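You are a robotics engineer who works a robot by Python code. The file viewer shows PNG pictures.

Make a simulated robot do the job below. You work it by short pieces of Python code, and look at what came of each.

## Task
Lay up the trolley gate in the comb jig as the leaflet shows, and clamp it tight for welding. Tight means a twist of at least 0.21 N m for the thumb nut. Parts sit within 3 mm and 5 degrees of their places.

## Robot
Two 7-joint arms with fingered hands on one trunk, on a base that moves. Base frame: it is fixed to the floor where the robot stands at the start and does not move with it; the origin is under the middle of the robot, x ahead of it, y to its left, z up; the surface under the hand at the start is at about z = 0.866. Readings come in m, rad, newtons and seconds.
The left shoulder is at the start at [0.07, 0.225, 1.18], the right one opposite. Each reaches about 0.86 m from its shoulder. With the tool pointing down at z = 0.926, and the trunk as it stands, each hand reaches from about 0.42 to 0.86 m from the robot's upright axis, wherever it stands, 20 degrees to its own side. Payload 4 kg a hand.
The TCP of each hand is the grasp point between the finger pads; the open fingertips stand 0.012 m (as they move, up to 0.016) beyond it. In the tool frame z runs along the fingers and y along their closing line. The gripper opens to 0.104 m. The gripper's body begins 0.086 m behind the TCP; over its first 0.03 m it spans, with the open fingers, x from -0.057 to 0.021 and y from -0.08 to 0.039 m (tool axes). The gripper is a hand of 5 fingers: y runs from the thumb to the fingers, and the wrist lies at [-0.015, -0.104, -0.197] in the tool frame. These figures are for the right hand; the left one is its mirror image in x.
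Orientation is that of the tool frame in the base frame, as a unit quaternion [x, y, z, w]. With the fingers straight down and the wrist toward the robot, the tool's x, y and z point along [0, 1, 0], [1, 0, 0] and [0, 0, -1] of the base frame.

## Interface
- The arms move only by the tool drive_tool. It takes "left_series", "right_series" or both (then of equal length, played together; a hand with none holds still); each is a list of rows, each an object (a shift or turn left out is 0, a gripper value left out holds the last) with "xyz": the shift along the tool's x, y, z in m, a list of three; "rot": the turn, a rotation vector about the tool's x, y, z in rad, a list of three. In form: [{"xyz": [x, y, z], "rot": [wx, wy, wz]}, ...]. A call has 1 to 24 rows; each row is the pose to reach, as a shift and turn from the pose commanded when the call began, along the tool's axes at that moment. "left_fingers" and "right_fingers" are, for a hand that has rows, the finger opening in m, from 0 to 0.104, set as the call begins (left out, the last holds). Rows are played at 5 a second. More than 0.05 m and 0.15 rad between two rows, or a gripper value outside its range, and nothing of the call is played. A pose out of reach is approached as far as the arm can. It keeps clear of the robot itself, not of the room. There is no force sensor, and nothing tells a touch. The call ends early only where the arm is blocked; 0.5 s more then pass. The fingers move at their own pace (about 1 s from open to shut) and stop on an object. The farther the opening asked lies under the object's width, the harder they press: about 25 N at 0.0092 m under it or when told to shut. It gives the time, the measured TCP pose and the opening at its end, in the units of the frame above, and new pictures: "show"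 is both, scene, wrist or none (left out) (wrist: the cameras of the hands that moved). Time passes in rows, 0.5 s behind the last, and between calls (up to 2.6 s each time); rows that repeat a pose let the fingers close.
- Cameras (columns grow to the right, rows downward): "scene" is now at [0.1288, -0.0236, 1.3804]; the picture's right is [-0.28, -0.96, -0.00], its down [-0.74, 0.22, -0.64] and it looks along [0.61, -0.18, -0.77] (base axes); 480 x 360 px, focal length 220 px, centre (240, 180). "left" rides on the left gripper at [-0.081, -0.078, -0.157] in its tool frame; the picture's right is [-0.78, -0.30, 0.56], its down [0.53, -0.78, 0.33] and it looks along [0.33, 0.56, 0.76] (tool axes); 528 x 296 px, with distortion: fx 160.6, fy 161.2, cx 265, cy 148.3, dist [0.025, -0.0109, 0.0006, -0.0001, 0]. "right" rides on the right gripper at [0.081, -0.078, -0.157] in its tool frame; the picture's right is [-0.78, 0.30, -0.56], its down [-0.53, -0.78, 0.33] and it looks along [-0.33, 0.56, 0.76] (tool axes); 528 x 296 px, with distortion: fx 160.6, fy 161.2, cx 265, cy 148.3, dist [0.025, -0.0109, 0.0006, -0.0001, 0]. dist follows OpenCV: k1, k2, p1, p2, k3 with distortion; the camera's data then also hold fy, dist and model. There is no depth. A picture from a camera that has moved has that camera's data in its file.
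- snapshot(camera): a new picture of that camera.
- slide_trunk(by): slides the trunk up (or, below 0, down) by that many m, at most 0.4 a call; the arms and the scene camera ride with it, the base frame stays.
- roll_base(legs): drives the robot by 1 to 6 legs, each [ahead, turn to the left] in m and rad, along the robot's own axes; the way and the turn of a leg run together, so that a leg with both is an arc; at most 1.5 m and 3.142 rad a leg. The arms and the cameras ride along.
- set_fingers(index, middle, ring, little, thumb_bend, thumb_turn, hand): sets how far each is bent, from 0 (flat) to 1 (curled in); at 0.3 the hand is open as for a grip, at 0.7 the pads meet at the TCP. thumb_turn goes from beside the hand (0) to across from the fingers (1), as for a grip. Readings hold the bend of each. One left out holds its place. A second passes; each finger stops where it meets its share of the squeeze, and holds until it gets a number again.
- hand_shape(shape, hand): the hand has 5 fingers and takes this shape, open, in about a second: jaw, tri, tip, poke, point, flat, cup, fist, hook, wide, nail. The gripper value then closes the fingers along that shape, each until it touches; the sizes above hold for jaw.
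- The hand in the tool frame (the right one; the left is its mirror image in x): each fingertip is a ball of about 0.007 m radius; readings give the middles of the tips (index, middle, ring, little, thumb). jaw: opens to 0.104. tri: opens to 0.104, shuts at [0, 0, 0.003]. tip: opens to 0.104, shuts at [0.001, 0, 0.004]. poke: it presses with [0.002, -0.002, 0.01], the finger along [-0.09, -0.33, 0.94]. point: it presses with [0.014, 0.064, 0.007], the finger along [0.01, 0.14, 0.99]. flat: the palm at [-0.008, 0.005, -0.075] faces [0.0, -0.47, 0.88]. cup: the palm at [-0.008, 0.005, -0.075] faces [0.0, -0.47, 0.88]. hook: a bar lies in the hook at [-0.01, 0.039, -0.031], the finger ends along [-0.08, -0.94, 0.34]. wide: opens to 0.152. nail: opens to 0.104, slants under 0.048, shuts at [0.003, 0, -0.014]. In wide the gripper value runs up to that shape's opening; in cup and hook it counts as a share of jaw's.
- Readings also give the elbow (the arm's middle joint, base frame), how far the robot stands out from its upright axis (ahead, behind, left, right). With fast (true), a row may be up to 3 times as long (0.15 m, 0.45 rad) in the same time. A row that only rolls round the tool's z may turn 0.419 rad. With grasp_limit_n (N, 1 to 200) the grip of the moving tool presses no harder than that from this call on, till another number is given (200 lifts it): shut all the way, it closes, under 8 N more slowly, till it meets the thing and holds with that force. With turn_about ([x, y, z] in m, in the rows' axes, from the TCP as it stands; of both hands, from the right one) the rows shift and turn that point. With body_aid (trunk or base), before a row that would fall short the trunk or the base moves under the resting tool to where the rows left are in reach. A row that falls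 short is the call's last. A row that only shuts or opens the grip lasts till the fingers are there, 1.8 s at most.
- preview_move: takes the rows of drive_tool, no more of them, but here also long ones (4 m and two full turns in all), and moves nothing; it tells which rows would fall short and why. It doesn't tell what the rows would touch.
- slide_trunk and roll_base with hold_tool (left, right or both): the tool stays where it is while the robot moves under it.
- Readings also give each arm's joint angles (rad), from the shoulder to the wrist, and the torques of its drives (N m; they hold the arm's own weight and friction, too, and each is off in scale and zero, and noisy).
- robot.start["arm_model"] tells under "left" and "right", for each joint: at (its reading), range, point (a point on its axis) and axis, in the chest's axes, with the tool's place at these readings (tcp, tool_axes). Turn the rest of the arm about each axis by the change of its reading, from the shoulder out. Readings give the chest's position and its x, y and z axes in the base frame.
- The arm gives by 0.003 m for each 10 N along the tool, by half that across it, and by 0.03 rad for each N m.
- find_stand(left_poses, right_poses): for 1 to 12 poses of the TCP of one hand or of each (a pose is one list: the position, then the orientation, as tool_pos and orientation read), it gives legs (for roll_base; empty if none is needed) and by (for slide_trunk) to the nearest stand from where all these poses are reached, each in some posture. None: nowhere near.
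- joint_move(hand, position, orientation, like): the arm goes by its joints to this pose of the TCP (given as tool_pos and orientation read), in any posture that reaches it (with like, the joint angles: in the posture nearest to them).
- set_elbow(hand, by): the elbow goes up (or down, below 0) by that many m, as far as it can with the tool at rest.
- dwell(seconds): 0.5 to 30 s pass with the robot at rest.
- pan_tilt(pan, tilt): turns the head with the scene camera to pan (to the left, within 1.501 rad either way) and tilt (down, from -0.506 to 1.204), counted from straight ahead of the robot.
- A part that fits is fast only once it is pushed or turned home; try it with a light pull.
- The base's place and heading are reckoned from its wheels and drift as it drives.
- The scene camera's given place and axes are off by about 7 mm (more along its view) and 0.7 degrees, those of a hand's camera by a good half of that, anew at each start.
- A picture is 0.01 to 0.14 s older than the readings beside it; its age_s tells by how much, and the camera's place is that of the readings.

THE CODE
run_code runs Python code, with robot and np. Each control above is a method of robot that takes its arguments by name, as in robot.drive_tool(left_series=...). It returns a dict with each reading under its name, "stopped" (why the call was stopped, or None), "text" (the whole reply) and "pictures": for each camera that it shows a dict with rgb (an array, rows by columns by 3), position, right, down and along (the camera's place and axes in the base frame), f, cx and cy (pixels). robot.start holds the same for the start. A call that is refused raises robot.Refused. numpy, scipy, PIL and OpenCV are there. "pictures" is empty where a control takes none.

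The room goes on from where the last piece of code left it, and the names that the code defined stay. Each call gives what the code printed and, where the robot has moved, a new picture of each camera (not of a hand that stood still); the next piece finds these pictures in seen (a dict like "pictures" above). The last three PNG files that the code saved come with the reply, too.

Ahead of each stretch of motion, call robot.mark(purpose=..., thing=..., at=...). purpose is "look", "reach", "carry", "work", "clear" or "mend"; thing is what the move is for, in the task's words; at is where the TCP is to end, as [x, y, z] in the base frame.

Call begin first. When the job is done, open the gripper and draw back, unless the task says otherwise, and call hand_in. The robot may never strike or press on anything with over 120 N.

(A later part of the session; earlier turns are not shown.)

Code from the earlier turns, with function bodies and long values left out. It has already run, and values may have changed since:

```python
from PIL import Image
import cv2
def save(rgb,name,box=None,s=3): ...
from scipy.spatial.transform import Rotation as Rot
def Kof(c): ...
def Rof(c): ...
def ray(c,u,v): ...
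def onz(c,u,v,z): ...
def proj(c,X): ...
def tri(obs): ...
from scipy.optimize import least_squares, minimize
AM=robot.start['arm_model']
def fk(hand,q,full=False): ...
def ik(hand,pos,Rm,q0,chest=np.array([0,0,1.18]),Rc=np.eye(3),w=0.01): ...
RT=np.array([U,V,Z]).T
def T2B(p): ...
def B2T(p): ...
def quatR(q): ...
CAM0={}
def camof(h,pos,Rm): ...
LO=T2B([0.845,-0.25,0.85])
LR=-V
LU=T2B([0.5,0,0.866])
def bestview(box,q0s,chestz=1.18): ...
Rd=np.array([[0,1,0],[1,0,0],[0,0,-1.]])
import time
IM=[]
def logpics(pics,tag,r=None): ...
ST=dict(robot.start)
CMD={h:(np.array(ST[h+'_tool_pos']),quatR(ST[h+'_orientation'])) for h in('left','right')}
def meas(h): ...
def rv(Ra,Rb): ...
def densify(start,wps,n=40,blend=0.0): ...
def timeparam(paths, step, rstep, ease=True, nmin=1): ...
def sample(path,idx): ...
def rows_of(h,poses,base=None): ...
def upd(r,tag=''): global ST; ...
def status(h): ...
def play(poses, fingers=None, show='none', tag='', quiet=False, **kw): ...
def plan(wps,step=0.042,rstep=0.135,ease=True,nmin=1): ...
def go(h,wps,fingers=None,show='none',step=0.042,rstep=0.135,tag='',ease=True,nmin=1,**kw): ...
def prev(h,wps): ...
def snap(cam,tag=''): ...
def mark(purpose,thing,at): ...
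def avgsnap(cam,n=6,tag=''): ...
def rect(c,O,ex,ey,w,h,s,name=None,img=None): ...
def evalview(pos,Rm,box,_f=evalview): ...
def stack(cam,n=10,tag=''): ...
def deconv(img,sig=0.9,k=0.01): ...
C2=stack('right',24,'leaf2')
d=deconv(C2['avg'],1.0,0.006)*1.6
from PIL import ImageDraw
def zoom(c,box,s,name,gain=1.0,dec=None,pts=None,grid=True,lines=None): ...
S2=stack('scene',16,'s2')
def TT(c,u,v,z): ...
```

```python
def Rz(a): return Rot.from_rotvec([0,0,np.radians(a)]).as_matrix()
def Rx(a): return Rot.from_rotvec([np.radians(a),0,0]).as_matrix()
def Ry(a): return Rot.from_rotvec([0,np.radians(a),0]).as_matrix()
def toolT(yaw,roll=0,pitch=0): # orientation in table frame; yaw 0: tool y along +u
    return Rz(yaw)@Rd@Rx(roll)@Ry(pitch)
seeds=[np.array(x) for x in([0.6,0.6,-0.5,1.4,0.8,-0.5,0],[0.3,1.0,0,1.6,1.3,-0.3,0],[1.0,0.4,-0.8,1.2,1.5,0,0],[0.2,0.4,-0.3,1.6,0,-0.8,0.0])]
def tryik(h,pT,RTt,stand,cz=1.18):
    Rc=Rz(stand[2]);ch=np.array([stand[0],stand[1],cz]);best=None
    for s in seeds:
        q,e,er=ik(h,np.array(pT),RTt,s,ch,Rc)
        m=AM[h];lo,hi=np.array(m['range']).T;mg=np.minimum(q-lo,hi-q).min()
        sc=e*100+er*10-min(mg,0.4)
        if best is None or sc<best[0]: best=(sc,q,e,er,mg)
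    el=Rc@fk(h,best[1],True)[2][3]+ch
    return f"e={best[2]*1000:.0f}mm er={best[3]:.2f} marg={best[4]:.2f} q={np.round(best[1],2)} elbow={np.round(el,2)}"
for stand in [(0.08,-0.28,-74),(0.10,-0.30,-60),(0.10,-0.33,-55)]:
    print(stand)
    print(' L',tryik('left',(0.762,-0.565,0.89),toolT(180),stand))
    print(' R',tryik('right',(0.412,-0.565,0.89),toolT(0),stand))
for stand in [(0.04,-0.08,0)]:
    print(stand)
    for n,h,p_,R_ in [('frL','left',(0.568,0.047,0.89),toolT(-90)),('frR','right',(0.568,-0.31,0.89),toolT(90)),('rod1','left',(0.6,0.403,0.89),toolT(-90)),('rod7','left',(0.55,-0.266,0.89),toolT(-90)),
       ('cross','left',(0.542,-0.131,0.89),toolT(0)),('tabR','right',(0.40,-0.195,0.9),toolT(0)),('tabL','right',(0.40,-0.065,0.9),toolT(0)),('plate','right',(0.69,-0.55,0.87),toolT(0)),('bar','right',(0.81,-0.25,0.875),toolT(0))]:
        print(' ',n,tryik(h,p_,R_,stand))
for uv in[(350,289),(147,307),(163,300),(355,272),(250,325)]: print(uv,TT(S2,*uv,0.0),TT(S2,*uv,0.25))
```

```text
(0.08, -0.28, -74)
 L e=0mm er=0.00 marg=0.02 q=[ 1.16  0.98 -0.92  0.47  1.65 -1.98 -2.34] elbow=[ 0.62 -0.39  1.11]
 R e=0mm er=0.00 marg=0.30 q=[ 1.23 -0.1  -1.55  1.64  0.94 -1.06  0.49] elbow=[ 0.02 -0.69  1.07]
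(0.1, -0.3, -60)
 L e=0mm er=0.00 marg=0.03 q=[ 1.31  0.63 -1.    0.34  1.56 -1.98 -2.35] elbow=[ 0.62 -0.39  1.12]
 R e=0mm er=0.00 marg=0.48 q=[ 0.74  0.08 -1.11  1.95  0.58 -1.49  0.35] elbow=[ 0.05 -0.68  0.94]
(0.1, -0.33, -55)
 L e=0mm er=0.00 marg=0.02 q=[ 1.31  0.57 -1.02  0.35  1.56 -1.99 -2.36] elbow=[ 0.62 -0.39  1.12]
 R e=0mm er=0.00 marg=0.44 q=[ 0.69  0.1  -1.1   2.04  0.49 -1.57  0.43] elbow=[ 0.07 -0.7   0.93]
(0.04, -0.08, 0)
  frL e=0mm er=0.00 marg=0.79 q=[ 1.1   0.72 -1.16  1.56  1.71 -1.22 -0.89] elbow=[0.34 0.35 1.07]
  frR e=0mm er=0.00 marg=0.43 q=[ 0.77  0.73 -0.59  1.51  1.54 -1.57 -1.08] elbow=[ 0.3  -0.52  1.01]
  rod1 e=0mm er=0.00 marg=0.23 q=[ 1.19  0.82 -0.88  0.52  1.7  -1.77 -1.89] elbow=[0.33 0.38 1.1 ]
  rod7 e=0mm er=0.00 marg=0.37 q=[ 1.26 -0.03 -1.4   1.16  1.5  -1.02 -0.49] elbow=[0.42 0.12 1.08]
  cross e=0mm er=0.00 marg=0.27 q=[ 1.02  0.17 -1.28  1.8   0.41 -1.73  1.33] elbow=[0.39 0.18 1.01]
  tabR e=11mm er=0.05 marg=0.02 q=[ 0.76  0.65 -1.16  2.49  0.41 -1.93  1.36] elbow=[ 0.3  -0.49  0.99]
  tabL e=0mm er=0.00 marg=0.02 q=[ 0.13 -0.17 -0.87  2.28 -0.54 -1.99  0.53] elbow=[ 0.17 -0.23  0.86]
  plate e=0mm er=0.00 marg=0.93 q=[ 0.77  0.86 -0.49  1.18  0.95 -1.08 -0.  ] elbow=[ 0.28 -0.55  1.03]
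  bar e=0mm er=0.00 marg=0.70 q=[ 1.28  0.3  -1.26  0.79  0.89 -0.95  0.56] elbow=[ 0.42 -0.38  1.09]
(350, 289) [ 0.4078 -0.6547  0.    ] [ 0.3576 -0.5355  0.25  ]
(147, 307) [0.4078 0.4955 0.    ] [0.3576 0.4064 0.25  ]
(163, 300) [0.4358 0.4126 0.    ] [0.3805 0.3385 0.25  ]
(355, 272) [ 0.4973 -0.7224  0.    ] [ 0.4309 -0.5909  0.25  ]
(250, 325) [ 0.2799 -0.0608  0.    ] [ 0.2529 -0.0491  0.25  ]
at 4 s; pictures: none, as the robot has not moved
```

```python
for stand in [(0.08,-0.28,-74),(0.10,-0.30,-65)]:
  for cz in(1.18,1.28):
    for roll in(0,15,25):
        print(stand,cz,roll,' L',tryik('left',(0.762,-0.565,0.89),toolT(180,roll),stand,cz))
        if roll==15: print('      R',tryik('right',(0.412,-0.565,0.89),toolT(0,roll),stand,cz))
for stand in [(0.02,-0.08,0)]:
  for cz in(1.18,1.28,1.36):
    print(stand,cz)
    for n,h,p_,R_ in [('rod1','left',(0.6,0.403,0.89),toolT(-90)),
       ('tabR','right',(0.40,-0.195,0.9),toolT(0)),('tabL','right',(0.40,-0.065,0.9),toolT(0)),('plate','right',(0.69,-0.55,0.87),toolT(0)),('bar','right',(0.81,-0.25,0.875),toolT(0))]:
        print(' ',n,tryik(h,p_,R_,stand,cz))
```

```text
(0.08, -0.28, -74) 1.18 0  L e=0mm er=0.00 marg=0.02 q=[ 1.16  0.98 -0.92  0.47  1.65 -1.98 -2.34] elbow=[ 0.62 -0.39  1.11]
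(0.08, -0.28, -74) 1.18 15  L e=0mm er=0.00 marg=0.27 q=[ 1.04  1.19 -0.97  0.99  1.69 -1.74 -2.08] elbow=[ 0.64 -0.32  1.12]
      R e=0mm er=0.00 marg=0.14 q=[ 1.4  -0.26 -1.64  1.41  1.26 -1.17  0.42] elbow=[ 0.07 -0.68  1.13]
(0.08, -0.28, -74) 1.18 25  L e=0mm er=0.00 marg=0.40 q=[ 1.02  1.27 -1.02  1.21  1.61 -1.61 -1.94] elbow=[ 0.64 -0.3   1.13]
(0.08, -0.28, -74) 1.28 0  L e=6mm er=0.03 marg=0.09 q=[ 1.11  0.81 -0.95  0.13  1.59 -1.82 -2.59] elbow=[ 0.59 -0.43  1.18]
(0.08, -0.28, -74) 1.28 15  L e=0mm er=0.00 marg=0.44 q=[ 0.9   1.08 -0.99  0.82  1.69 -1.57 -2.21] elbow=[ 0.63 -0.34  1.18]
      R e=0mm er=0.00 marg=0.13 q=[ 1.16 -0.27 -1.7   1.28  1.07 -1.08  0.35] elbow=[ 0.06 -0.66  1.15]
(0.08, -0.28, -74) 1.28 25  L e=0mm er=0.00 marg=0.61 q=[ 0.88  1.17 -1.08  1.08  1.62 -1.4  -2.03] elbow=[ 0.63 -0.32  1.2 ]
(0.1, -0.3, -65) 1.18 0  L e=0mm er=0.00 marg=0.04 q=[ 1.2   0.84 -0.97  0.59  1.67 -1.97 -2.24] elbow=[ 0.64 -0.37  1.11]
(0.1, -0.3, -65) 1.18 15  L e=0mm er=0.00 marg=0.26 q=[ 1.14  1.02 -1.06  1.04  1.66 -1.75 -2.01] elbow=[ 0.65 -0.31  1.11]
      R e=0mm er=0.00 marg=0.36 q=[ 1.39 -0.05 -1.62  1.67  1.16 -1.23  0.63] elbow=[ 0.09 -0.74  1.12]
(0.1, -0.3, -65) 1.18 25  L e=0mm er=0.00 marg=0.38 q=[ 1.15  1.09 -1.13  1.25  1.57 -1.63 -1.88] elbow=[ 0.66 -0.29  1.12]
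(0.1, -0.3, -65) 1.28 0  L e=3mm er=0.01 marg=0.10 q=[ 1.14  0.61 -0.51  0.14  1.09 -1.85 -2.56] elbow=[ 0.61 -0.43  1.18]
(0.1, -0.3, -65) 1.28 15  L e=0mm er=0.00 marg=0.43 q=[ 1.01  0.92 -1.09  0.88  1.63 -1.58 -2.14] elbow=[ 0.64 -0.33  1.17]
      R e=0mm er=0.00 marg=0.36 q=[ 1.12 -0.04 -1.66  1.55  0.93 -1.17  0.54] elbow=[ 0.08 -0.71  1.14]
(0.1, -0.3, -65) 1.28 25  L e=0mm er=0.00 marg=0.58 q=[ 1.01  1.01 -1.19  1.11  1.55 -1.43 -1.97] elbow=[ 0.65 -0.3   1.18]
(0.02, -0.08, 0) 1.18
  rod1 e=2mm er=0.01 marg=0.10 q=[ 1.32  0.63 -0.46  0.14  1.14 -1.82 -2.09] elbow=[0.36 0.33 1.13]
  tabR e=1mm er=0.00 marg=0.02 q=[ 0.34  0.42 -0.72  2.49  0.11 -1.99  0.86] elbow=[ 0.21 -0.43  0.9 ]
  tabL e=0mm er=0.00 marg=0.02 q=[ 0.2  -0.14 -0.84  2.24 -0.46 -1.99  0.56] elbow=[ 0.17 -0.24  0.87]
  plate e=0mm er=0.00 marg=1.03 q=[ 1.08  0.95 -1.07  1.07  1.24 -0.87  0.07] elbow=[ 0.28 -0.56  1.09]
  bar e=0mm er=0.00 marg=0.52 q=[ 1.32  0.2  -1.28  0.56  0.98 -0.89  0.44] elbow=[ 0.41 -0.35  1.1 ]
(0.02, -0.08, 0) 1.28
  rod1 e=11mm er=0.06 marg=0.09 q=[ 1.16  0.61 -0.53  0.13  1.29 -1.62 -2.18] elbow=[0.35 0.33 1.18]
  tabR e=0mm er=0.00 marg=0.19 q=[-0.21  0.04 -0.4   2.33 -0.27 -1.51  0.32] elbow=[ 0.04 -0.31  0.95]
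  tabL e=0mm er=0.00 marg=0.33 q=[ 0.08  0.03 -0.88  2.09 -0.41 -1.68  0.75] elbow=[ 0.13 -0.3   0.95]
  plate e=0mm er=0.00 marg=0.82 q=[ 0.96  0.83 -1.09  0.86  1.29 -0.67 -0.05] elbow=[ 0.29 -0.54  1.15]
  bar e=6mm er=0.02 marg=0.09 q=[ 1.21 -0.01 -1.03  0.13  0.86 -0.61  0.21] elbow=[ 0.4  -0.28  1.17]
(0.02, -0.08, 0) 1.36
  rod1 e=24mm er=0.13 marg=0.09 q=[ 1.03  0.58 -0.66  0.13  1.46 -1.44 -2.24] elbow=[0.34 0.32 1.23]
  tabR e=0mm er=0.00 marg=0.39 q=[-0.31  0.05 -0.36  2.12 -0.28 -1.21  0.36] elbow=[ 0.01 -0.31  1.04]
  tabL e=0mm er=0.00 marg=0.46 q=[-0.02  0.06 -0.85  1.91 -0.46 -1.41  0.82] elbow=[ 0.1  -0.31  1.03]
  plate e=0mm er=0.00 marg=0.43 q=[ 0.9   0.62 -0.98  0.47  1.45 -0.55 -0.41] elbow=[ 0.31 -0.48  1.2 ]
  bar e=29mm er=0.08 marg=0.09 q=[ 1.08 -0.01 -1.06  0.13  0.79 -0.43  0.29] elbow=[ 0.39 -0.29  1.21]
at 4 s; pictures: none, as the robot has not moved
```

```python
def PT(u,v,z,yaw,roll=0,pitch=0): return (T2B([u,v,z]),RT@toolT(yaw,roll,pitch))
w=[PT(0.66,-0.46,1.02,-5)]
mark('reach','frame',w[-1][0])
r=go('right',w,tag='way1')
C3=stack('right',10,'way1')
zoom(C3,(0,0,400,296),4,'a.png',1.6,(0.9,0.02))
```

```text
R t=6.6 T=[ 0.6618 -0.4614  1.0182] err_mm=[ 1.8 -1.4 -1.8] rot=[ 0.001  0.001 -0.004] gap=0.1036 q=[1.056, 1.384, -0.841, 1.41, 1.262, -1.155, 0.298]
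at 7 s; pictures: scene, right, a.png
```

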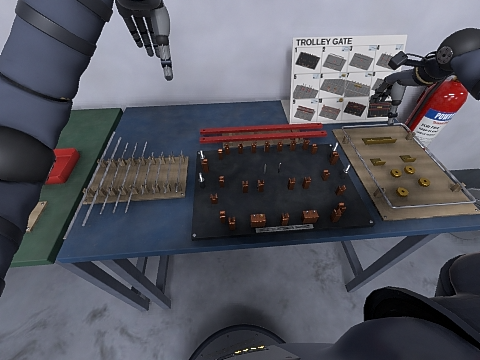

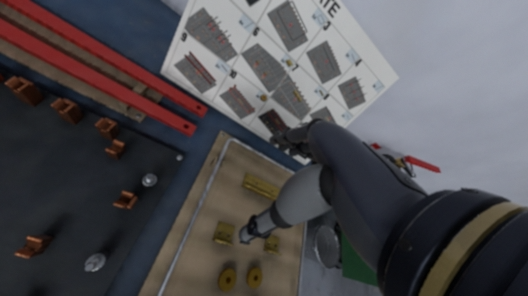

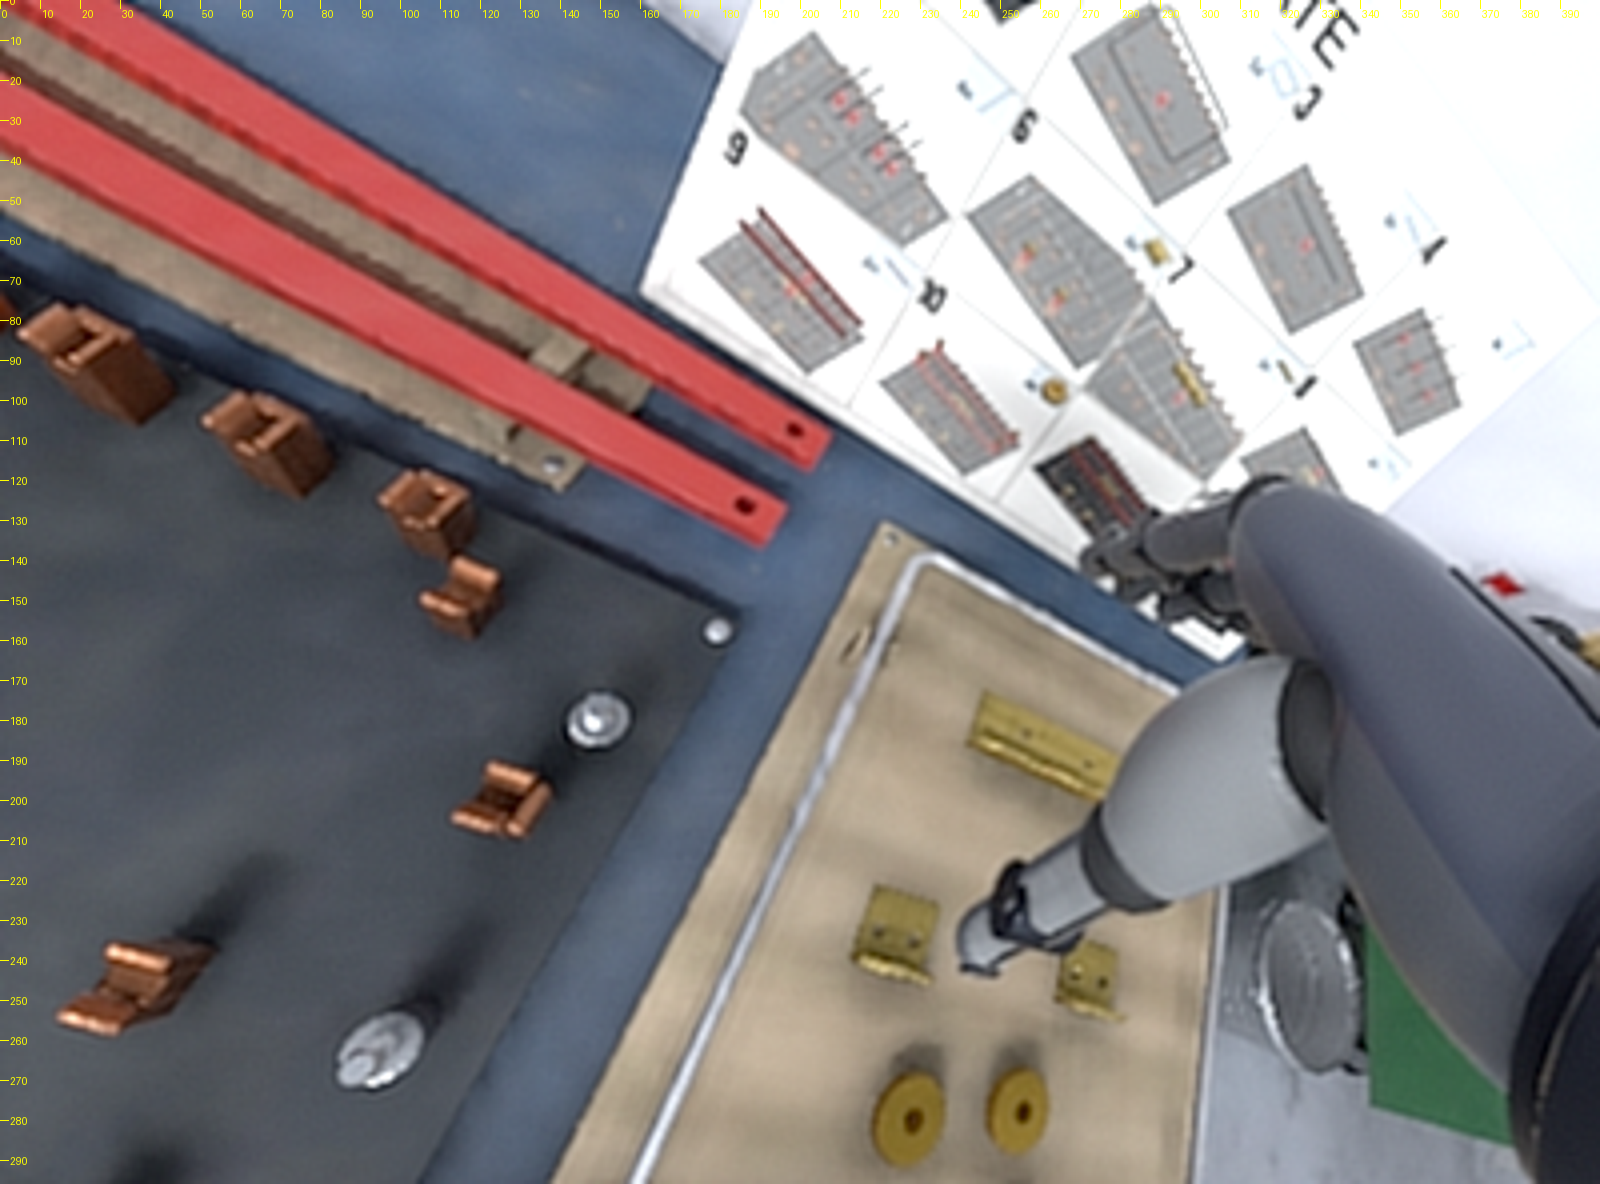

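```python
LOG={'left':[],'right':[]}
def note_err(h):
    LOG[h].append((CMD[h],meas(h),np.array(ST[h+'_joint angles']),np.array(ST[h+'_joint torques'])))
note_err('right')
w={'right':[PT(0.54,-0.16,1.02,40,10)],'left':[PT(0.52,0.26,1.06,-45,10)]}
mark('reach','frame',w['right'][-1][0])
r=play(plan(w),tag='way2')
note_err('right');note_err('left')
C4=stack('right',10,'way2');L4=stack('left',10,'way2')
zoom(C4,(0,0,400,296),4,'a.png',1.6,(0.9,0.02));zoom(L4,(128,0,528,296),4,'b.png',1.6,(0.9,0.02))
```

```text
R t=8.9 T=[ 0.5404 -0.1595  1.0212] err_mm=[0.4 0.5 1.2] rot=[-0.    -0.004 -0.004] gap=0.1036 q=[1.196, 1.1, -0.932, 1.977, 1.381, -1.463, 0.312]
L t=8.9 T=[0.5224 0.2586 1.0577] err_mm=[ 2.4 -1.4 -2.3] rot=[-0.    -0.002  0.004] gap=0.1038 q=[1.232, 0.538, -0.744, 1.583, 1.306, -1.726, -0.152]
at 9 s; pictures: scene, right, left, a.png, b.png
```

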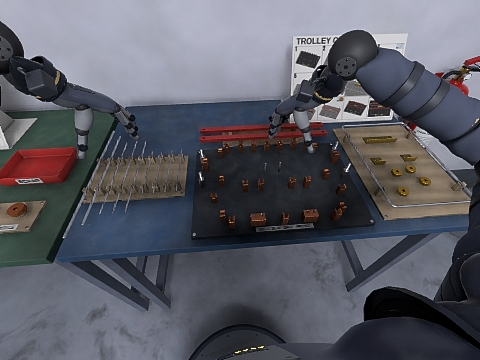

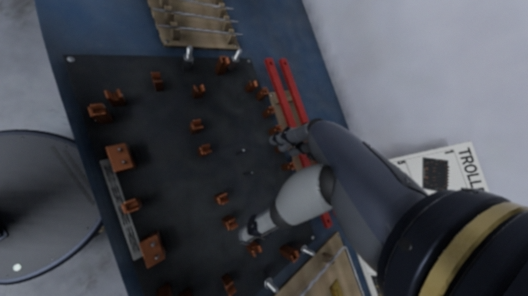

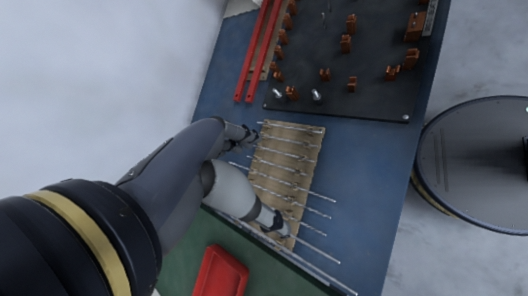

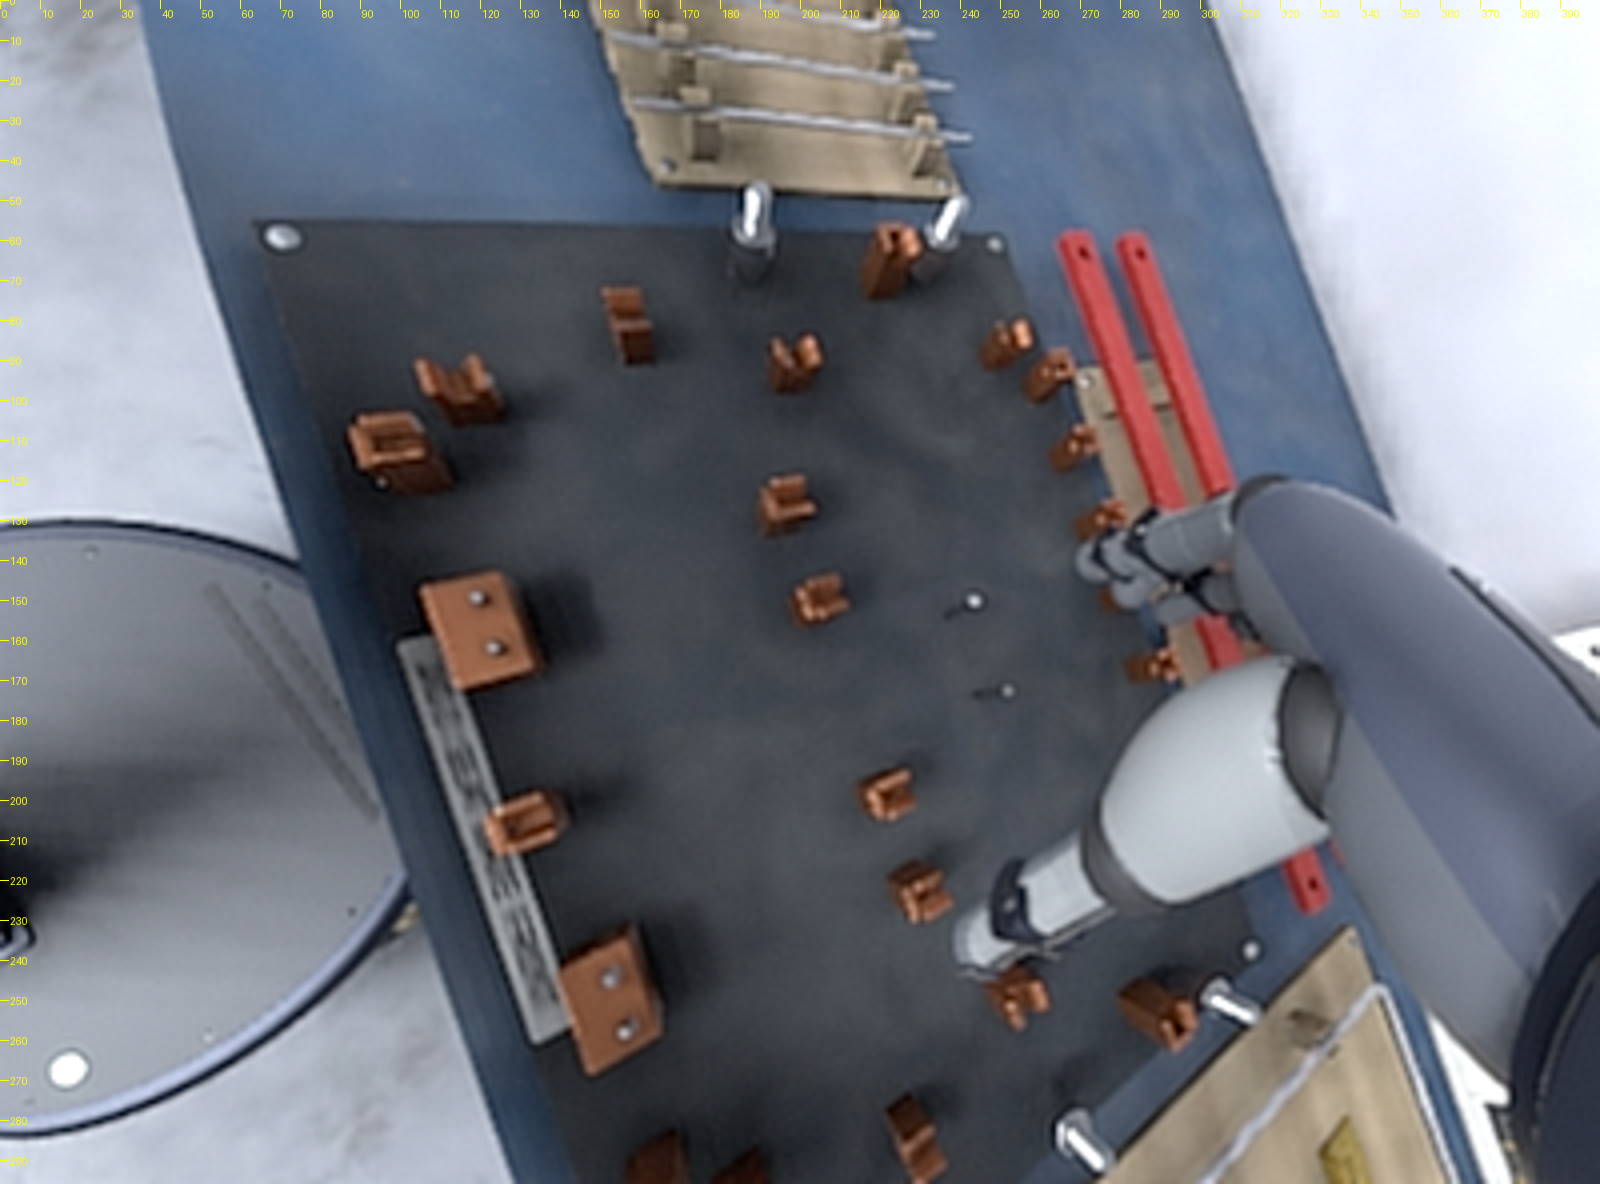

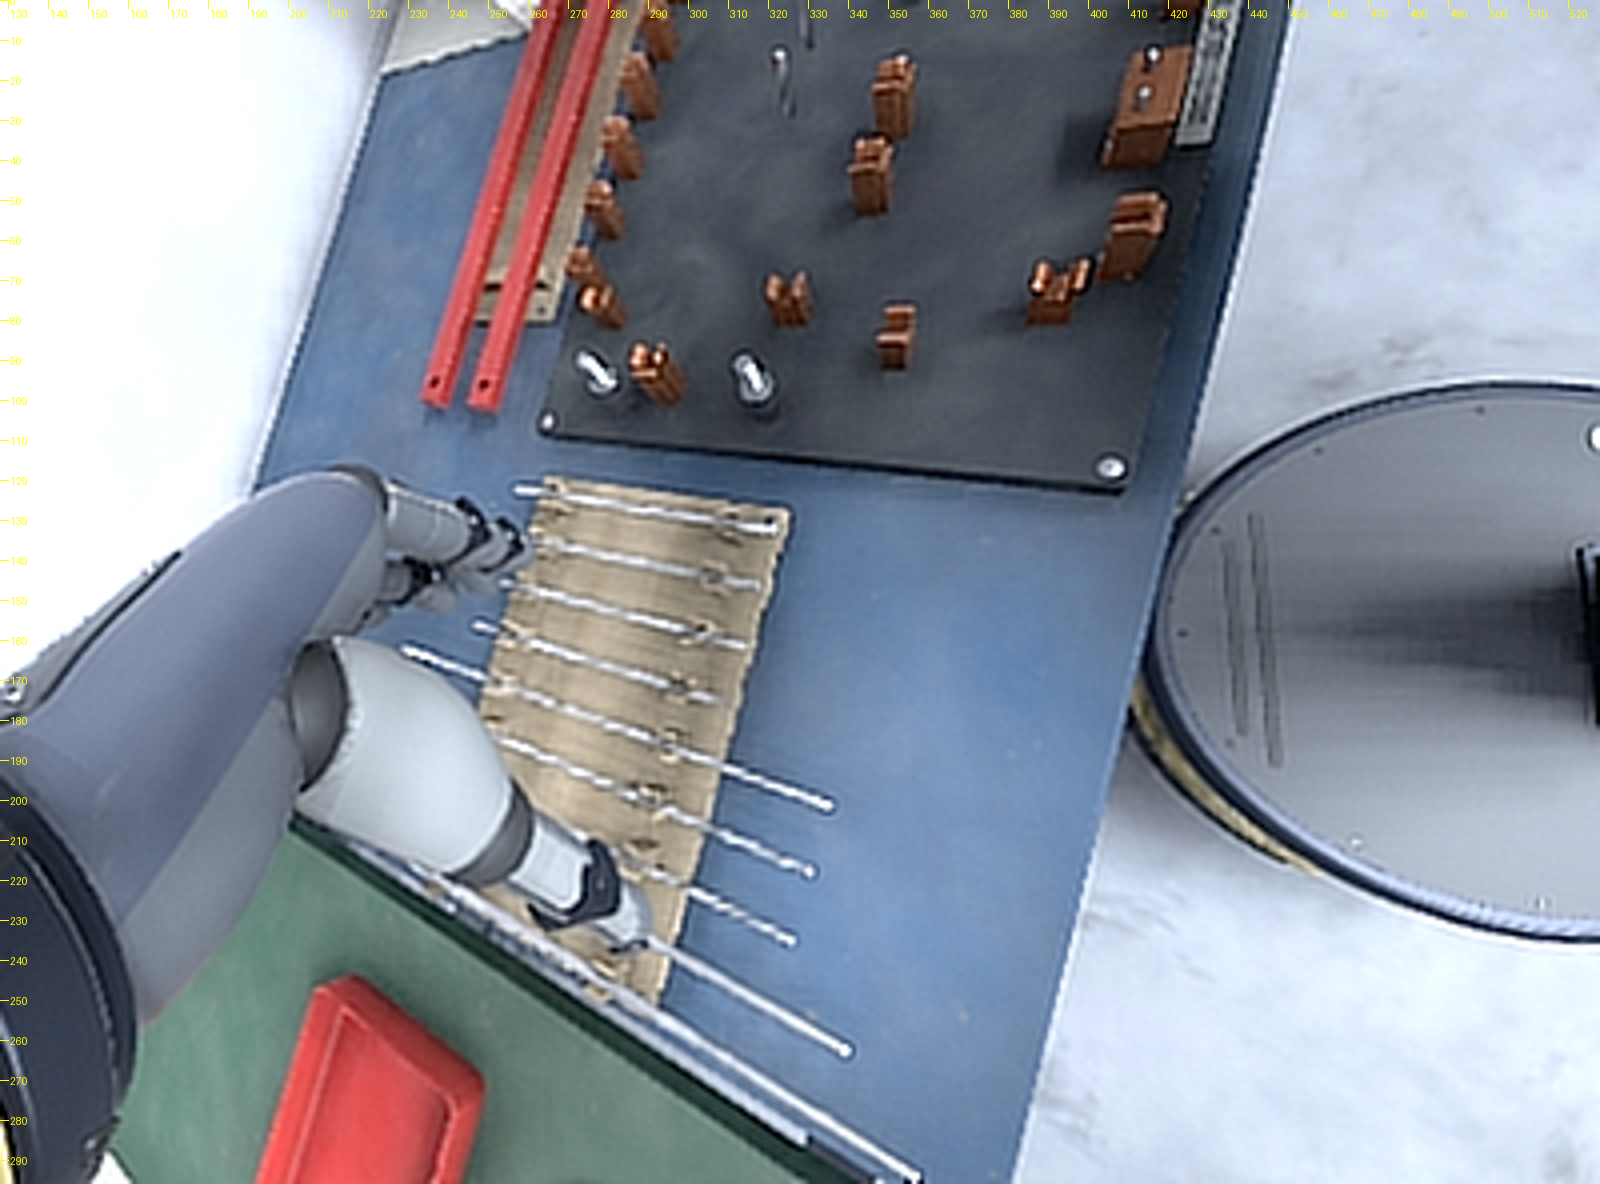

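```python
for c in IM:
    if 'tp' in c:
        Rc=c['tR'].T@Rof(c)
        print(c['id'],c['cam'],c['tag'],c['tR'].T@(c['position']-c['tp'])*1000,rv(CAM0[c['cam']][1],Rc)*1000)
OBS=[]  # (image id, name, u, v, sigma)
def add(c,d,off=(0,0),s=4,sig=0.4):
    for k,v in d.items():
        OBS[:]=[o for o in OBS if not(o[0]==c['id'] and o[1]==k)]
        OBS.append((c['id'],k,off[0]+v[0]/s,off[1]+v[1]/s,v[2] if len(v)>2 else sig))
L0=IM[2];R0=IM[1];print(L0['cam'],R0['cam'])
add(C3,dict(sBR=(718,631),stBR=(593,721,.6),stFR=(355,1072,.6),hAR=(745,505),hBR=(795,429),trBL=(892,538),brFR=(554,465),n1=(913,1120),n2=(1023,1111),ta1=(878,932),ta2=(913,942),tb1=(1077,977),tb2=(1103,983),pl1=(1027,734),pl2=(1089,764)))
add(C4,dict(sFL=(282,237),sBL=(995,244),sBR=(1251,949),stFL=(757,188,.7),stBL=(957,201,.7),stBR=(1250,1012,.7),stFR=(1100,1165,.7),pinL=(975,601),pinR=(1007,691),t1=(478,597),t2=(493,648),t3=(610,980),t4=(626,1030),hAL=(1084,252),hBL=(1141,254),hAR=(1312,883),rkFR=(668,166),rkBR=(941,186),brFL=(1086,381),trBL=(1351,940),r9n=(635,103,.7),r9f=(971,137,.7),r8n=(608,37,.7),r8f=(953,86,.7)))
add(L4,dict(sFL=(1111,467),sBL=(547,421),stFL=(742,361,.7),stBL=(584,357,.7),pinL=(779,54),t1=(1144,94),t2=(1153,54),hAL=(484,384),hBL=(434,382),brFL=(541,310),r9n=(777,529),r9f=(516,489),r8n=(760,585),r7n=(746,646),r7f=(502,583),r6n=(724,702),r6f=(474,626),r5n=(832,806),r5f=(402,650),r4n=(814,873),r3n=(795,942),r2n=(849,1052),r1n=(919,1177)),(128,0))
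add(L0,dict(sBL=(391,666),stBL=(425,722,.7),stFL=(486,887,.7),pinL=(887,737),pinR=(1022,711),hAL=(385,588),hBL=(365,533),hBR=(1180,202),brFR=(1071,384),brFL=(503,579),rkFR=(403,925),r9n=(383,948,.7),r9f=(317,687,.7),r8f=(277,697,.7),r7f=(239,709,.7),r6f=(206,720,.7),r5f=(165,667,.7),r4f=(135,678,.7),r3f=(107,689,.7),r2f=(78,668,.7),r1f=(51,648,.7),r5n=(224,1068,.7),r4n=(184,1068,.7),r3n=(147,1072,.7),r2n=(113,1123,.7)),(230,0))
add(R0,dict(sBL=(573,260),sBR=(1040,698),sFR=(769,1121),stFL=(316,303,.7),stBL=(506,243,.7),pinL=(693,551),pinR=(752,603),t1=(269,703),t2=(309,729),t3=(539,892),t4=(573,913),hAL=(658,237),hBL=(712,217),hAR=(1067,637),hBR=(1090,603),rkFR=(213,308),trFL=(853,1132),n1=(1096,987),n2=(1146,1012),n3=(1132,1098),n4=(1024,1080),r9n=(150,269,.7),r9f=(497,176,.7),r8n=(97,220,.7),r8f=(454,135,.7),r7n=(48,175,.7),r7f=(410,94,.7),r6f=(366,51,.7)))
add(S2,dict(sFL=(84,895),sFR=(1681,777),sBL=(125,156),sBR=(1312,85),stFL=(136,340,.6),stBL=(145,135,.6),stBR=(1371,67,.6),stFR=(1483,260,.6),pinL=(725,257),pinR=(860,248),t1=(625,715),t2=(691,713),t3=(1106,683),t4=(1165,678),hAL=(166,31)),(185,135),9)
add(S2,dict(hAR=(27,220),n1=(769,616),n2=(908,581),n3=(1056,705),n4=(835,807),trFL=(657,1062)),(320,110),10)
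add(S2,dict(rkFR=(1121,743),rkBR=(1157,383),r9n=(1062,717),r9f=(1116,301),r8n=(949,721),r8f=(1021,305),r7n=(835,736),r7f=(925,309),r6n=(724,742),r6f=(826,317),r5n=(551,923),r5f=(759,211),r4n=(429,930),r4f=(668,213),r3n=(300,938),r3f=(569,227),r2n=(125,1047),r2f=(503,167),r1f=(441,111)),(70,120),10,0.5)
```

```text
1 right start [  82.2895  -78.2164 -157.4   ] [0. 0. 0.]
2 left start [ -81.8  -76.5 -155.6] [0. 0. 0.]
4 right leaf1 [  83.3023  -77.9198 -158.6156] [-2.1329  1.4868  1.0352]
5 right leaf1 [  83.3023  -77.9198 -158.6156] [-2.1329  1.4868  1.0352]
6 right leaf2 [  81.5886  -77.833  -157.6495] [-0.2689  0.7909  1.5256]
7 right leaf2 [  81.5886  -77.833  -157.6495] [-0.2689  0.7909  1.5256]
9 right way1 [  82.9404  -78.403  -158.7756] [-0.4731 -0.5919  0.5959]
10 right way2 [  81.1707  -77.6179 -157.2005] [-1.7519  0.2359  1.4861]
11 left way2 [ -81.5888  -78.2243 -157.8129] [-0.5972 -2.2339  0.0531]
left right
at 9 s; pictures: none, as the robot has not moved
```

```python
def orth(R): u,s,vt=np.linalg.svd(R);return u@vt
MR=orth(np.mean([c['tR'].T@Rof(c) for c in IM if c['cam']=='right' and 'tp' in c],0))
MIR=np.diag([-1,1,1.])
MOUNT={'right':(np.array([0.0815,-0.078,-0.1573]),MR),'left':(np.array([-0.0815,-0.078,-0.1573]),MIR@MR@np.diag([-1,1,1.]))}
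print(rv(MOUNT['left'][1],CAM0['left'][1]))
RT0=RT.copy()
STAND=0
def rawpose(c):
    p=np.array(c['position']);R=Rof(c)
    if 'tp' in c:
        m,Rm=MOUNT[c['cam']]
        R2=c['tR']@Rm;R=orth(R+R2)
        p=0.5*(p+c['tp']+R@Rm.T@m)
    return p,R
CAL={'scene':np.zeros(6),'left':np.zeros(6),'right':np.zeros(6)};DRIFT={0:np.zeros(3)};DP={};PTS={}
def rmat(w): return cv2.Rodrigues(np.array(w,float))[0]
def Dof(d): return rmat([0,0,d[2]]),np.array([d[0],d[1],0])
def campose(c,cal=None,dr=None,dp=None):
    # calibrated pose in the table frame
    if 'raw' not in c: c['raw']=rawpose(c)
    p,R=c['raw'];k=(cal or CAL)[c['cam']];d=(dr or DRIFT)[c.get('stand',0)];e=(dp if dp is not None else DP).get(c['id'],np.zeros(6))
    p=p+R@k[:3];R=R@rmat(k[3:])
    Rd_,td=Dof(d);p=Rd_@(RT0.T@p)+td;R=Rd_@RT0.T@R
    return p+e[:3],rmat(e[3:])@R
def pj(c,pose,X):
    p,R=pose;Xc=(np.atleast_2d(X)-p)@R;x=Xc[:,:2]/Xc[:,2:]
    if 'dist' in c:
        k1,k2,p1,p2,_=c['dist'];r2=(x**2).sum(1,keepdims=True);xx,yy=x[:,:1],x[:,1:]
        x=x*(1+k1*r2+k2*r2**2)+np.c_[2*p1*xx*yy+p2*(r2+2*xx**2),p1*(r2+2*yy**2)+2*p2*xx*yy]
    return x*[c['f'],c.get('fy',c['f'])]+[c['cx'],c['cy']]
def W(c):
    p,R=campose(c);d=dict(c);d['position']=p;d['right'],d['down'],d['along']=R.T;return d
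from scipy.sparse import lil_matrix
DPRI={}
EXTRA=lambda X:[]
def BA(verbose=True,thr=1.2):
    cnt={}
    for o in OBS: cnt.setdefault(o[1],[]).append(o)
    names=[n for n in cnt if len(cnt[n])>=2];ids=sorted({o[0] for o in OBS if o[1] in names});stands=[s for s in DRIFT if s>0]
    for n in names:
        if n not in PTS: PTS[n]=tri([(W(IM[o[0]]),o[2],o[3]) for o in cnt[n]])[0]
    ni={n:i for i,n in enumerate(names)}
    per={i:[o for o in OBS if o[0]==i and o[1] in ni] for i in ids}
    per={i:(np.array([ni[o[1]] for o in v]),np.array([o[2:4] for o in v]),np.array([o[4] for o in v]),[o[1] for o in v]) for i,v in per.items()}
    cams=['scene','left','right']
    x0=np.concatenate([CAL[k] for k in cams]+[DRIFT[s] for s in stands]+[DP.get(i,np.zeros(6)) for i in ids]+[PTS[n] for n in names])
    def unpack(x):
        cal={k:x[6*i:6*i+6] for i,k in enumerate(cams)};o=18
        dr={0:np.zeros(3)}
        for s in stands: dr[s]=x[o:o+3];o+=3
        dp={}
        for i in ids: dp[i]=x[o:o+6];o+=6
        return cal,dr,dp,x[o:].reshape(-1,3)
    def f(x):
        cal,dr,dp,X=unpack(x);r=[]
        for i in ids:
            c=IM[i];idx,uv,sg,_=per[i]
            e=((pj(c,campose(c,cal,dr,dp),X[idx])-uv)/sg[:,None]).ravel()
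            r.append(e/(1+(e/2.5)**2)**0.25)
            r.append(dp[i]/(np.r_[[0.0004]*3,[0.0004]*3] if c['cam']=='scene' else np.r_[[0.0006]*3,[0.0009]*3]))
        r.append(cal['scene']/np.r_[0.005,0.005,0.008,[0.01]*3])
        for k in cams[1:]: r.append(cal[k]/np.r_[0.003,0.003,0.005,[0.007]*3])
        for s in stands: r.append(dr[s]/np.array([0.03,0.03,0.05]))
        r.append(np.array(EXTRA({n:X[ni[n]] for n in names}),float))
        return np.concatenate(r)
    res=least_squares(f,x0,x_scale=0.001,max_nfev=25)
    cal,dr,dp,X=unpack(res.x);CAL.update(cal);DRIFT.update(dr);DP.update(dp)
    cov=np.linalg.pinv(res.jac.T@res.jac);sd=np.sqrt(np.diag(cov));global PSD;PSD={}
    for n in names: PTS[n]=X[ni[n]];PSD[n]=sd[len(x0)-3*len(names):].reshape(-1,3)[ni[n]]
    for j,k in enumerate(cams): print(k,np.round(CAL[k]*1000,1),'sd',np.round(sd[6*j:6*j+6]*1000,1))
    for s in stands: print('drift',s,np.round(DRIFT[s]*1000,1))
    for i in ids:
        c=IM[i];idx,uv,sg,nm=per[i];e=pj(c,campose(c),X[idx])-uv
        if verbose: print(i,c['cam'],c['tag'],'rms',np.sqrt((e**2).mean()).round(2),np.round(DP[i]*1000,1),[(n,np.round(a,1).tolist()) for n,a in zip(nm,e) if np.abs(a).max()>thr])
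def showpts(names=None):
    for n in names or sorted(PTS): print(n,np.round(PTS[n]*1000,1),np.round(PSD[n]*1000,1))
t0=time.time();BA();showpts();print(time.time()-t0)
```

```text
[-0.0006  0.001  -0.0005]
scene [ 3.2  3.9 -3.9  9.6 -0.2  9.6] sd [2.  2.6 2.3 3.5 2.6 2.5]
left [-0.  -1.8 -2.5 -6.8 -2.7  1.1] sd [1.7 1.6 2.6 2.9 3.4 2.3]
right [-0.3 -1.4  3.5  1.8 -4.  -3.7] sd [1.4 1.5 2.6 2.9 2.6 2.3]
1 right start rms 0.23 [ 0.1  0.4 -0.   0.1 -0.1  0.2] []
2 left start rms 0.33 [-0.  -0.   0.1 -0.1  0.   0.4] [('stFL', [-1.5, -0.2])]
8 scene s2 rms 0.2 [-0. -0. -0.  0. -0. -0.] []
9 right way1 rms 0.31 [-0.1 -0.2 -0.  -0.1  0.2  0. ] []
10 right way2 rms 0.36 [ 0.1 -0.1  0.   0.   0.1 -0.1] [('stBR', [-0.6, 1.7])]
11 left way2 rms 0.45 [-0.  -0.1 -0.1  0.1 -0.  -0.3] [('r7f', [-2.6, -0.3])]
brFL [737.3   5.1 856.6] [1.7 1.2 3.9]
brFR [ 735.5 -278.7  857.7] [1.6 1.2 3.3]
hAL [749.   78.7 883.6] [1.6 1.2 3.8]
hAR [ 748.6 -351.   880.8] [2.  1.3 3.6]
hBL [799.8  78.6 882.9] [1.9 1.3 3.9]
hBR [ 796.5 -351.3  884.7] [2.  1.4 3.5]
n1 [ 544.5 -523.1  871.1] [1.5 1.7 3.6]
n2 [ 554.1 -573.7  871.4] [1.6 2.  3.7]
n3 [ 502.8 -589.4  869.7] [2.2 3.9 4.9]
n4 [ 471.1 -500.   871.1] [1.8 3.  4.5]
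pinL [ 581.3 -113.   907.5] [1.1 1.1 3.4]
pinR [ 580.5 -158.2  907.8] [1.2 1.2 3.4]
r1f [812.2 401.4 889.8] [5.9 4.7 6.7]
r2f [781.6 372.8 886.4] [5.3 4.2 6.4]
r2n [430.4 374.5 888.1] [1.3 1.9 4.4]
r3f [752.2 344.8 881.3] [4.8 3.7 6.2]
r3n [460.8 342.5 886.3] [1.3 1.7 4.4]
r4f [750.7 309.  886.1] [4.6 3.4 6.1]
r4n [460.6 310.3 885.2] [1.3 1.5 4.3]
r5f [752.8 279.6 882.3] [3.4 1.8 5. ]
r5n [460.1 278.3 885.5] [1.3 1.4 4.2]
r6f [695.4 247.7 882.6] [1.8 1.5 4. ]
r6n [522.5 247.3 878.5] [1.7 1.3 4.7]
r7f [694.4 216.1 879.9] [1.9 1.5 4. ]
r7n [518.4 215.3 882.3] [1.2 1.2 3.7]
r8f [693.7 182.  884.5] [2.2 2.1 4.3]
r8n [518.5 182.4 884.8] [1.1 1.2 3.5]
r9f [693.8 150.8 883.2] [1.6 1.3 3.8]
r9n [518.4 151.3 883.7] [1.1 1.1 3.5]
rkBR [680.9 141.5 856.1] [2.7 2.5 4.7]
rkFR [529.2 142.8 856.8] [1.1 1.4 3.8]
sBL [696.7  95.6 866.4] [1.4 1.1 3.7]
sBR [ 695.8 -367.7  864.8] [1.7 1.3 3.5]
sFL [388.7  96.7 868.1] [1.1 1.1 3.3]
sFR [ 385.7 -365.7  866.1] [1.3 1.8 3.9]
stBL [639.   77.7 925.6] [1.5 1.2 3.6]
stBR [ 635.8 -350.4  922.4] [1.6 1.3 3.5]
stFL [544.6  78.2 926.2] [1.2 1.2 3.4]
stFR [ 542.6 -350.1  922.3] [1.3 1.2 3.2]
t1 [411.9 -57.7 901.9] [1.  1.  3.2]
t2 [411.8 -76.  902.4] [1.  1.  3.2]
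t3 [ 411.2 -193.9  901.3] [1.1 1.2 3.4]
t4 [ 411.2 -211.5  901.1] [1.1 1.3 3.4]
trBL [ 787.3 -419.5  855.8] [2.5 1.7 4. ]
trFL [ 401.  -415.7  858.9] [1.4 2.1 4. ]
3.6756656169891357
at 9 s; pictures: none, as the robot has not moved
```

```python
A_=(0.09,-0.29,-70.0)
def ready(uvz,yaw,roll,dz):
    Rb=Rz(A_[2]).T
    return (Rb@(np.array(uvz)-[A_[0],A_[1],0])+[0,0,dz], Rb@toolT(yaw,roll))
wl=ready((0.757,-0.565,1.0),180,18,-0.0);wr=ready((0.405,-0.565,1.0),0,12,-0.0)
print(wl[0],wr[0])
mark('reach','frame',wr[0])
upd(robot.hand_shape(shape='tri',hand='left'));upd(robot.hand_shape(shape='tri',hand='right'))
print(ST['left_fingertips'],ST['right_fingertips'],ST['left_bend'])
ps=plan({'left':[wl],'right':[wr]})
r=robot.preview_move(left_series=rows_of('left',ps['left']),right_series=rows_of('right',ps['right']));print(r['text'])
```

```text
[0.4865 0.5327 1.    ] [0.3662 0.2019 1.    ]
[[-0.0079, 0.0578, 0.0032], [0.0092, 0.0592, 0.0036], [0.0251, -0.0073, -0.0565], [0.0362, -0.0082, -0.0623], [0.0002, -0.0603, 0.0019]] [[0.0074, 0.0581, 0.0023], [-0.0088, 0.059, 0.0045], [-0.0246, -0.0075, -0.0521], [-0.0372, -0.0086, -0.0567], [0.0002, -0.059, 0.0014]] [0.31, 0.3, 0.95, 0.96, 0.3, 0.97]
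every row is in reach
left fingertips at the last pose, as now bent (base frame): [[0.46, 0.484, 0.979], [0.476, 0.478, 0.978], [0.506, 0.515, 1.055], [0.516, 0.509, 1.061], [0.506, 0.587, 1.016]]
right fingertips at the last pose, as now bent (base frame): [[0.378, 0.258, 0.985], [0.394, 0.253, 0.984], [0.391, 0.197, 1.054], [0.402, 0.193, 1.058], [0.346, 0.148, 1.01]]
at 11 s; pictures: scene
```

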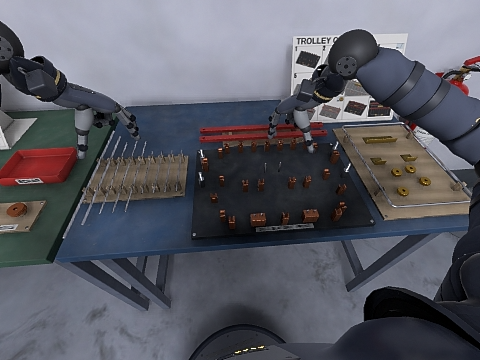

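```python
r=play(ps,{'left':0.035,'right':0.035},tag='ready')
note_err('right');note_err('left')
C5=stack('right',8,'ready');L5=stack('left',8,'ready')
print(ST['left_fingertips'],ST['right_fingertips'],ST['stands out'])
zoom(C5,(0,0,400,296),4,'a.png',1.6,(0.9,0.02));zoom(L5,(128,0,528,296),4,'b.png',1.4,(0.6,0.05))
```

```text
L t=13.8 T=[0.3652 0.6225 0.9991] err_mm=[ 0.1  0.3 -0.9] rot=[-0.002  0.002 -0.001] gap=0.0362 q=[1.23, 1.134, -0.871, 1.138, 1.599, -1.984, -1.897]
R t=13.8 T=[0.3154 0.2748 0.998 ] err_mm=[-0.8  1.1 -2. ] rot=[-0.    -0.001 -0.003] gap=0.0365 q=[1.487, -0.131, -1.393, 1.639, 1.276, -1.386, 0.536]
[[-0.0094, 0.0235, 0.0038], [0.0094, 0.0249, 0.0041], [0.0254, -0.0077, -0.0559], [0.0362, -0.0082, -0.0623], [-0.0006, -0.0259, 0.0032]] [[0.0092, 0.0246, 0.0042], [-0.0087, 0.0254, 0.0035], [-0.0258, -0.0069, -0.0547], [-0.0361, -0.0074, -0.0609], [-0.0006, -0.0262, 0.0032]] [0.557, 0.27, 0.612, 0.308]
at 14 s; pictures: scene, right, left, a.png, b.png
```

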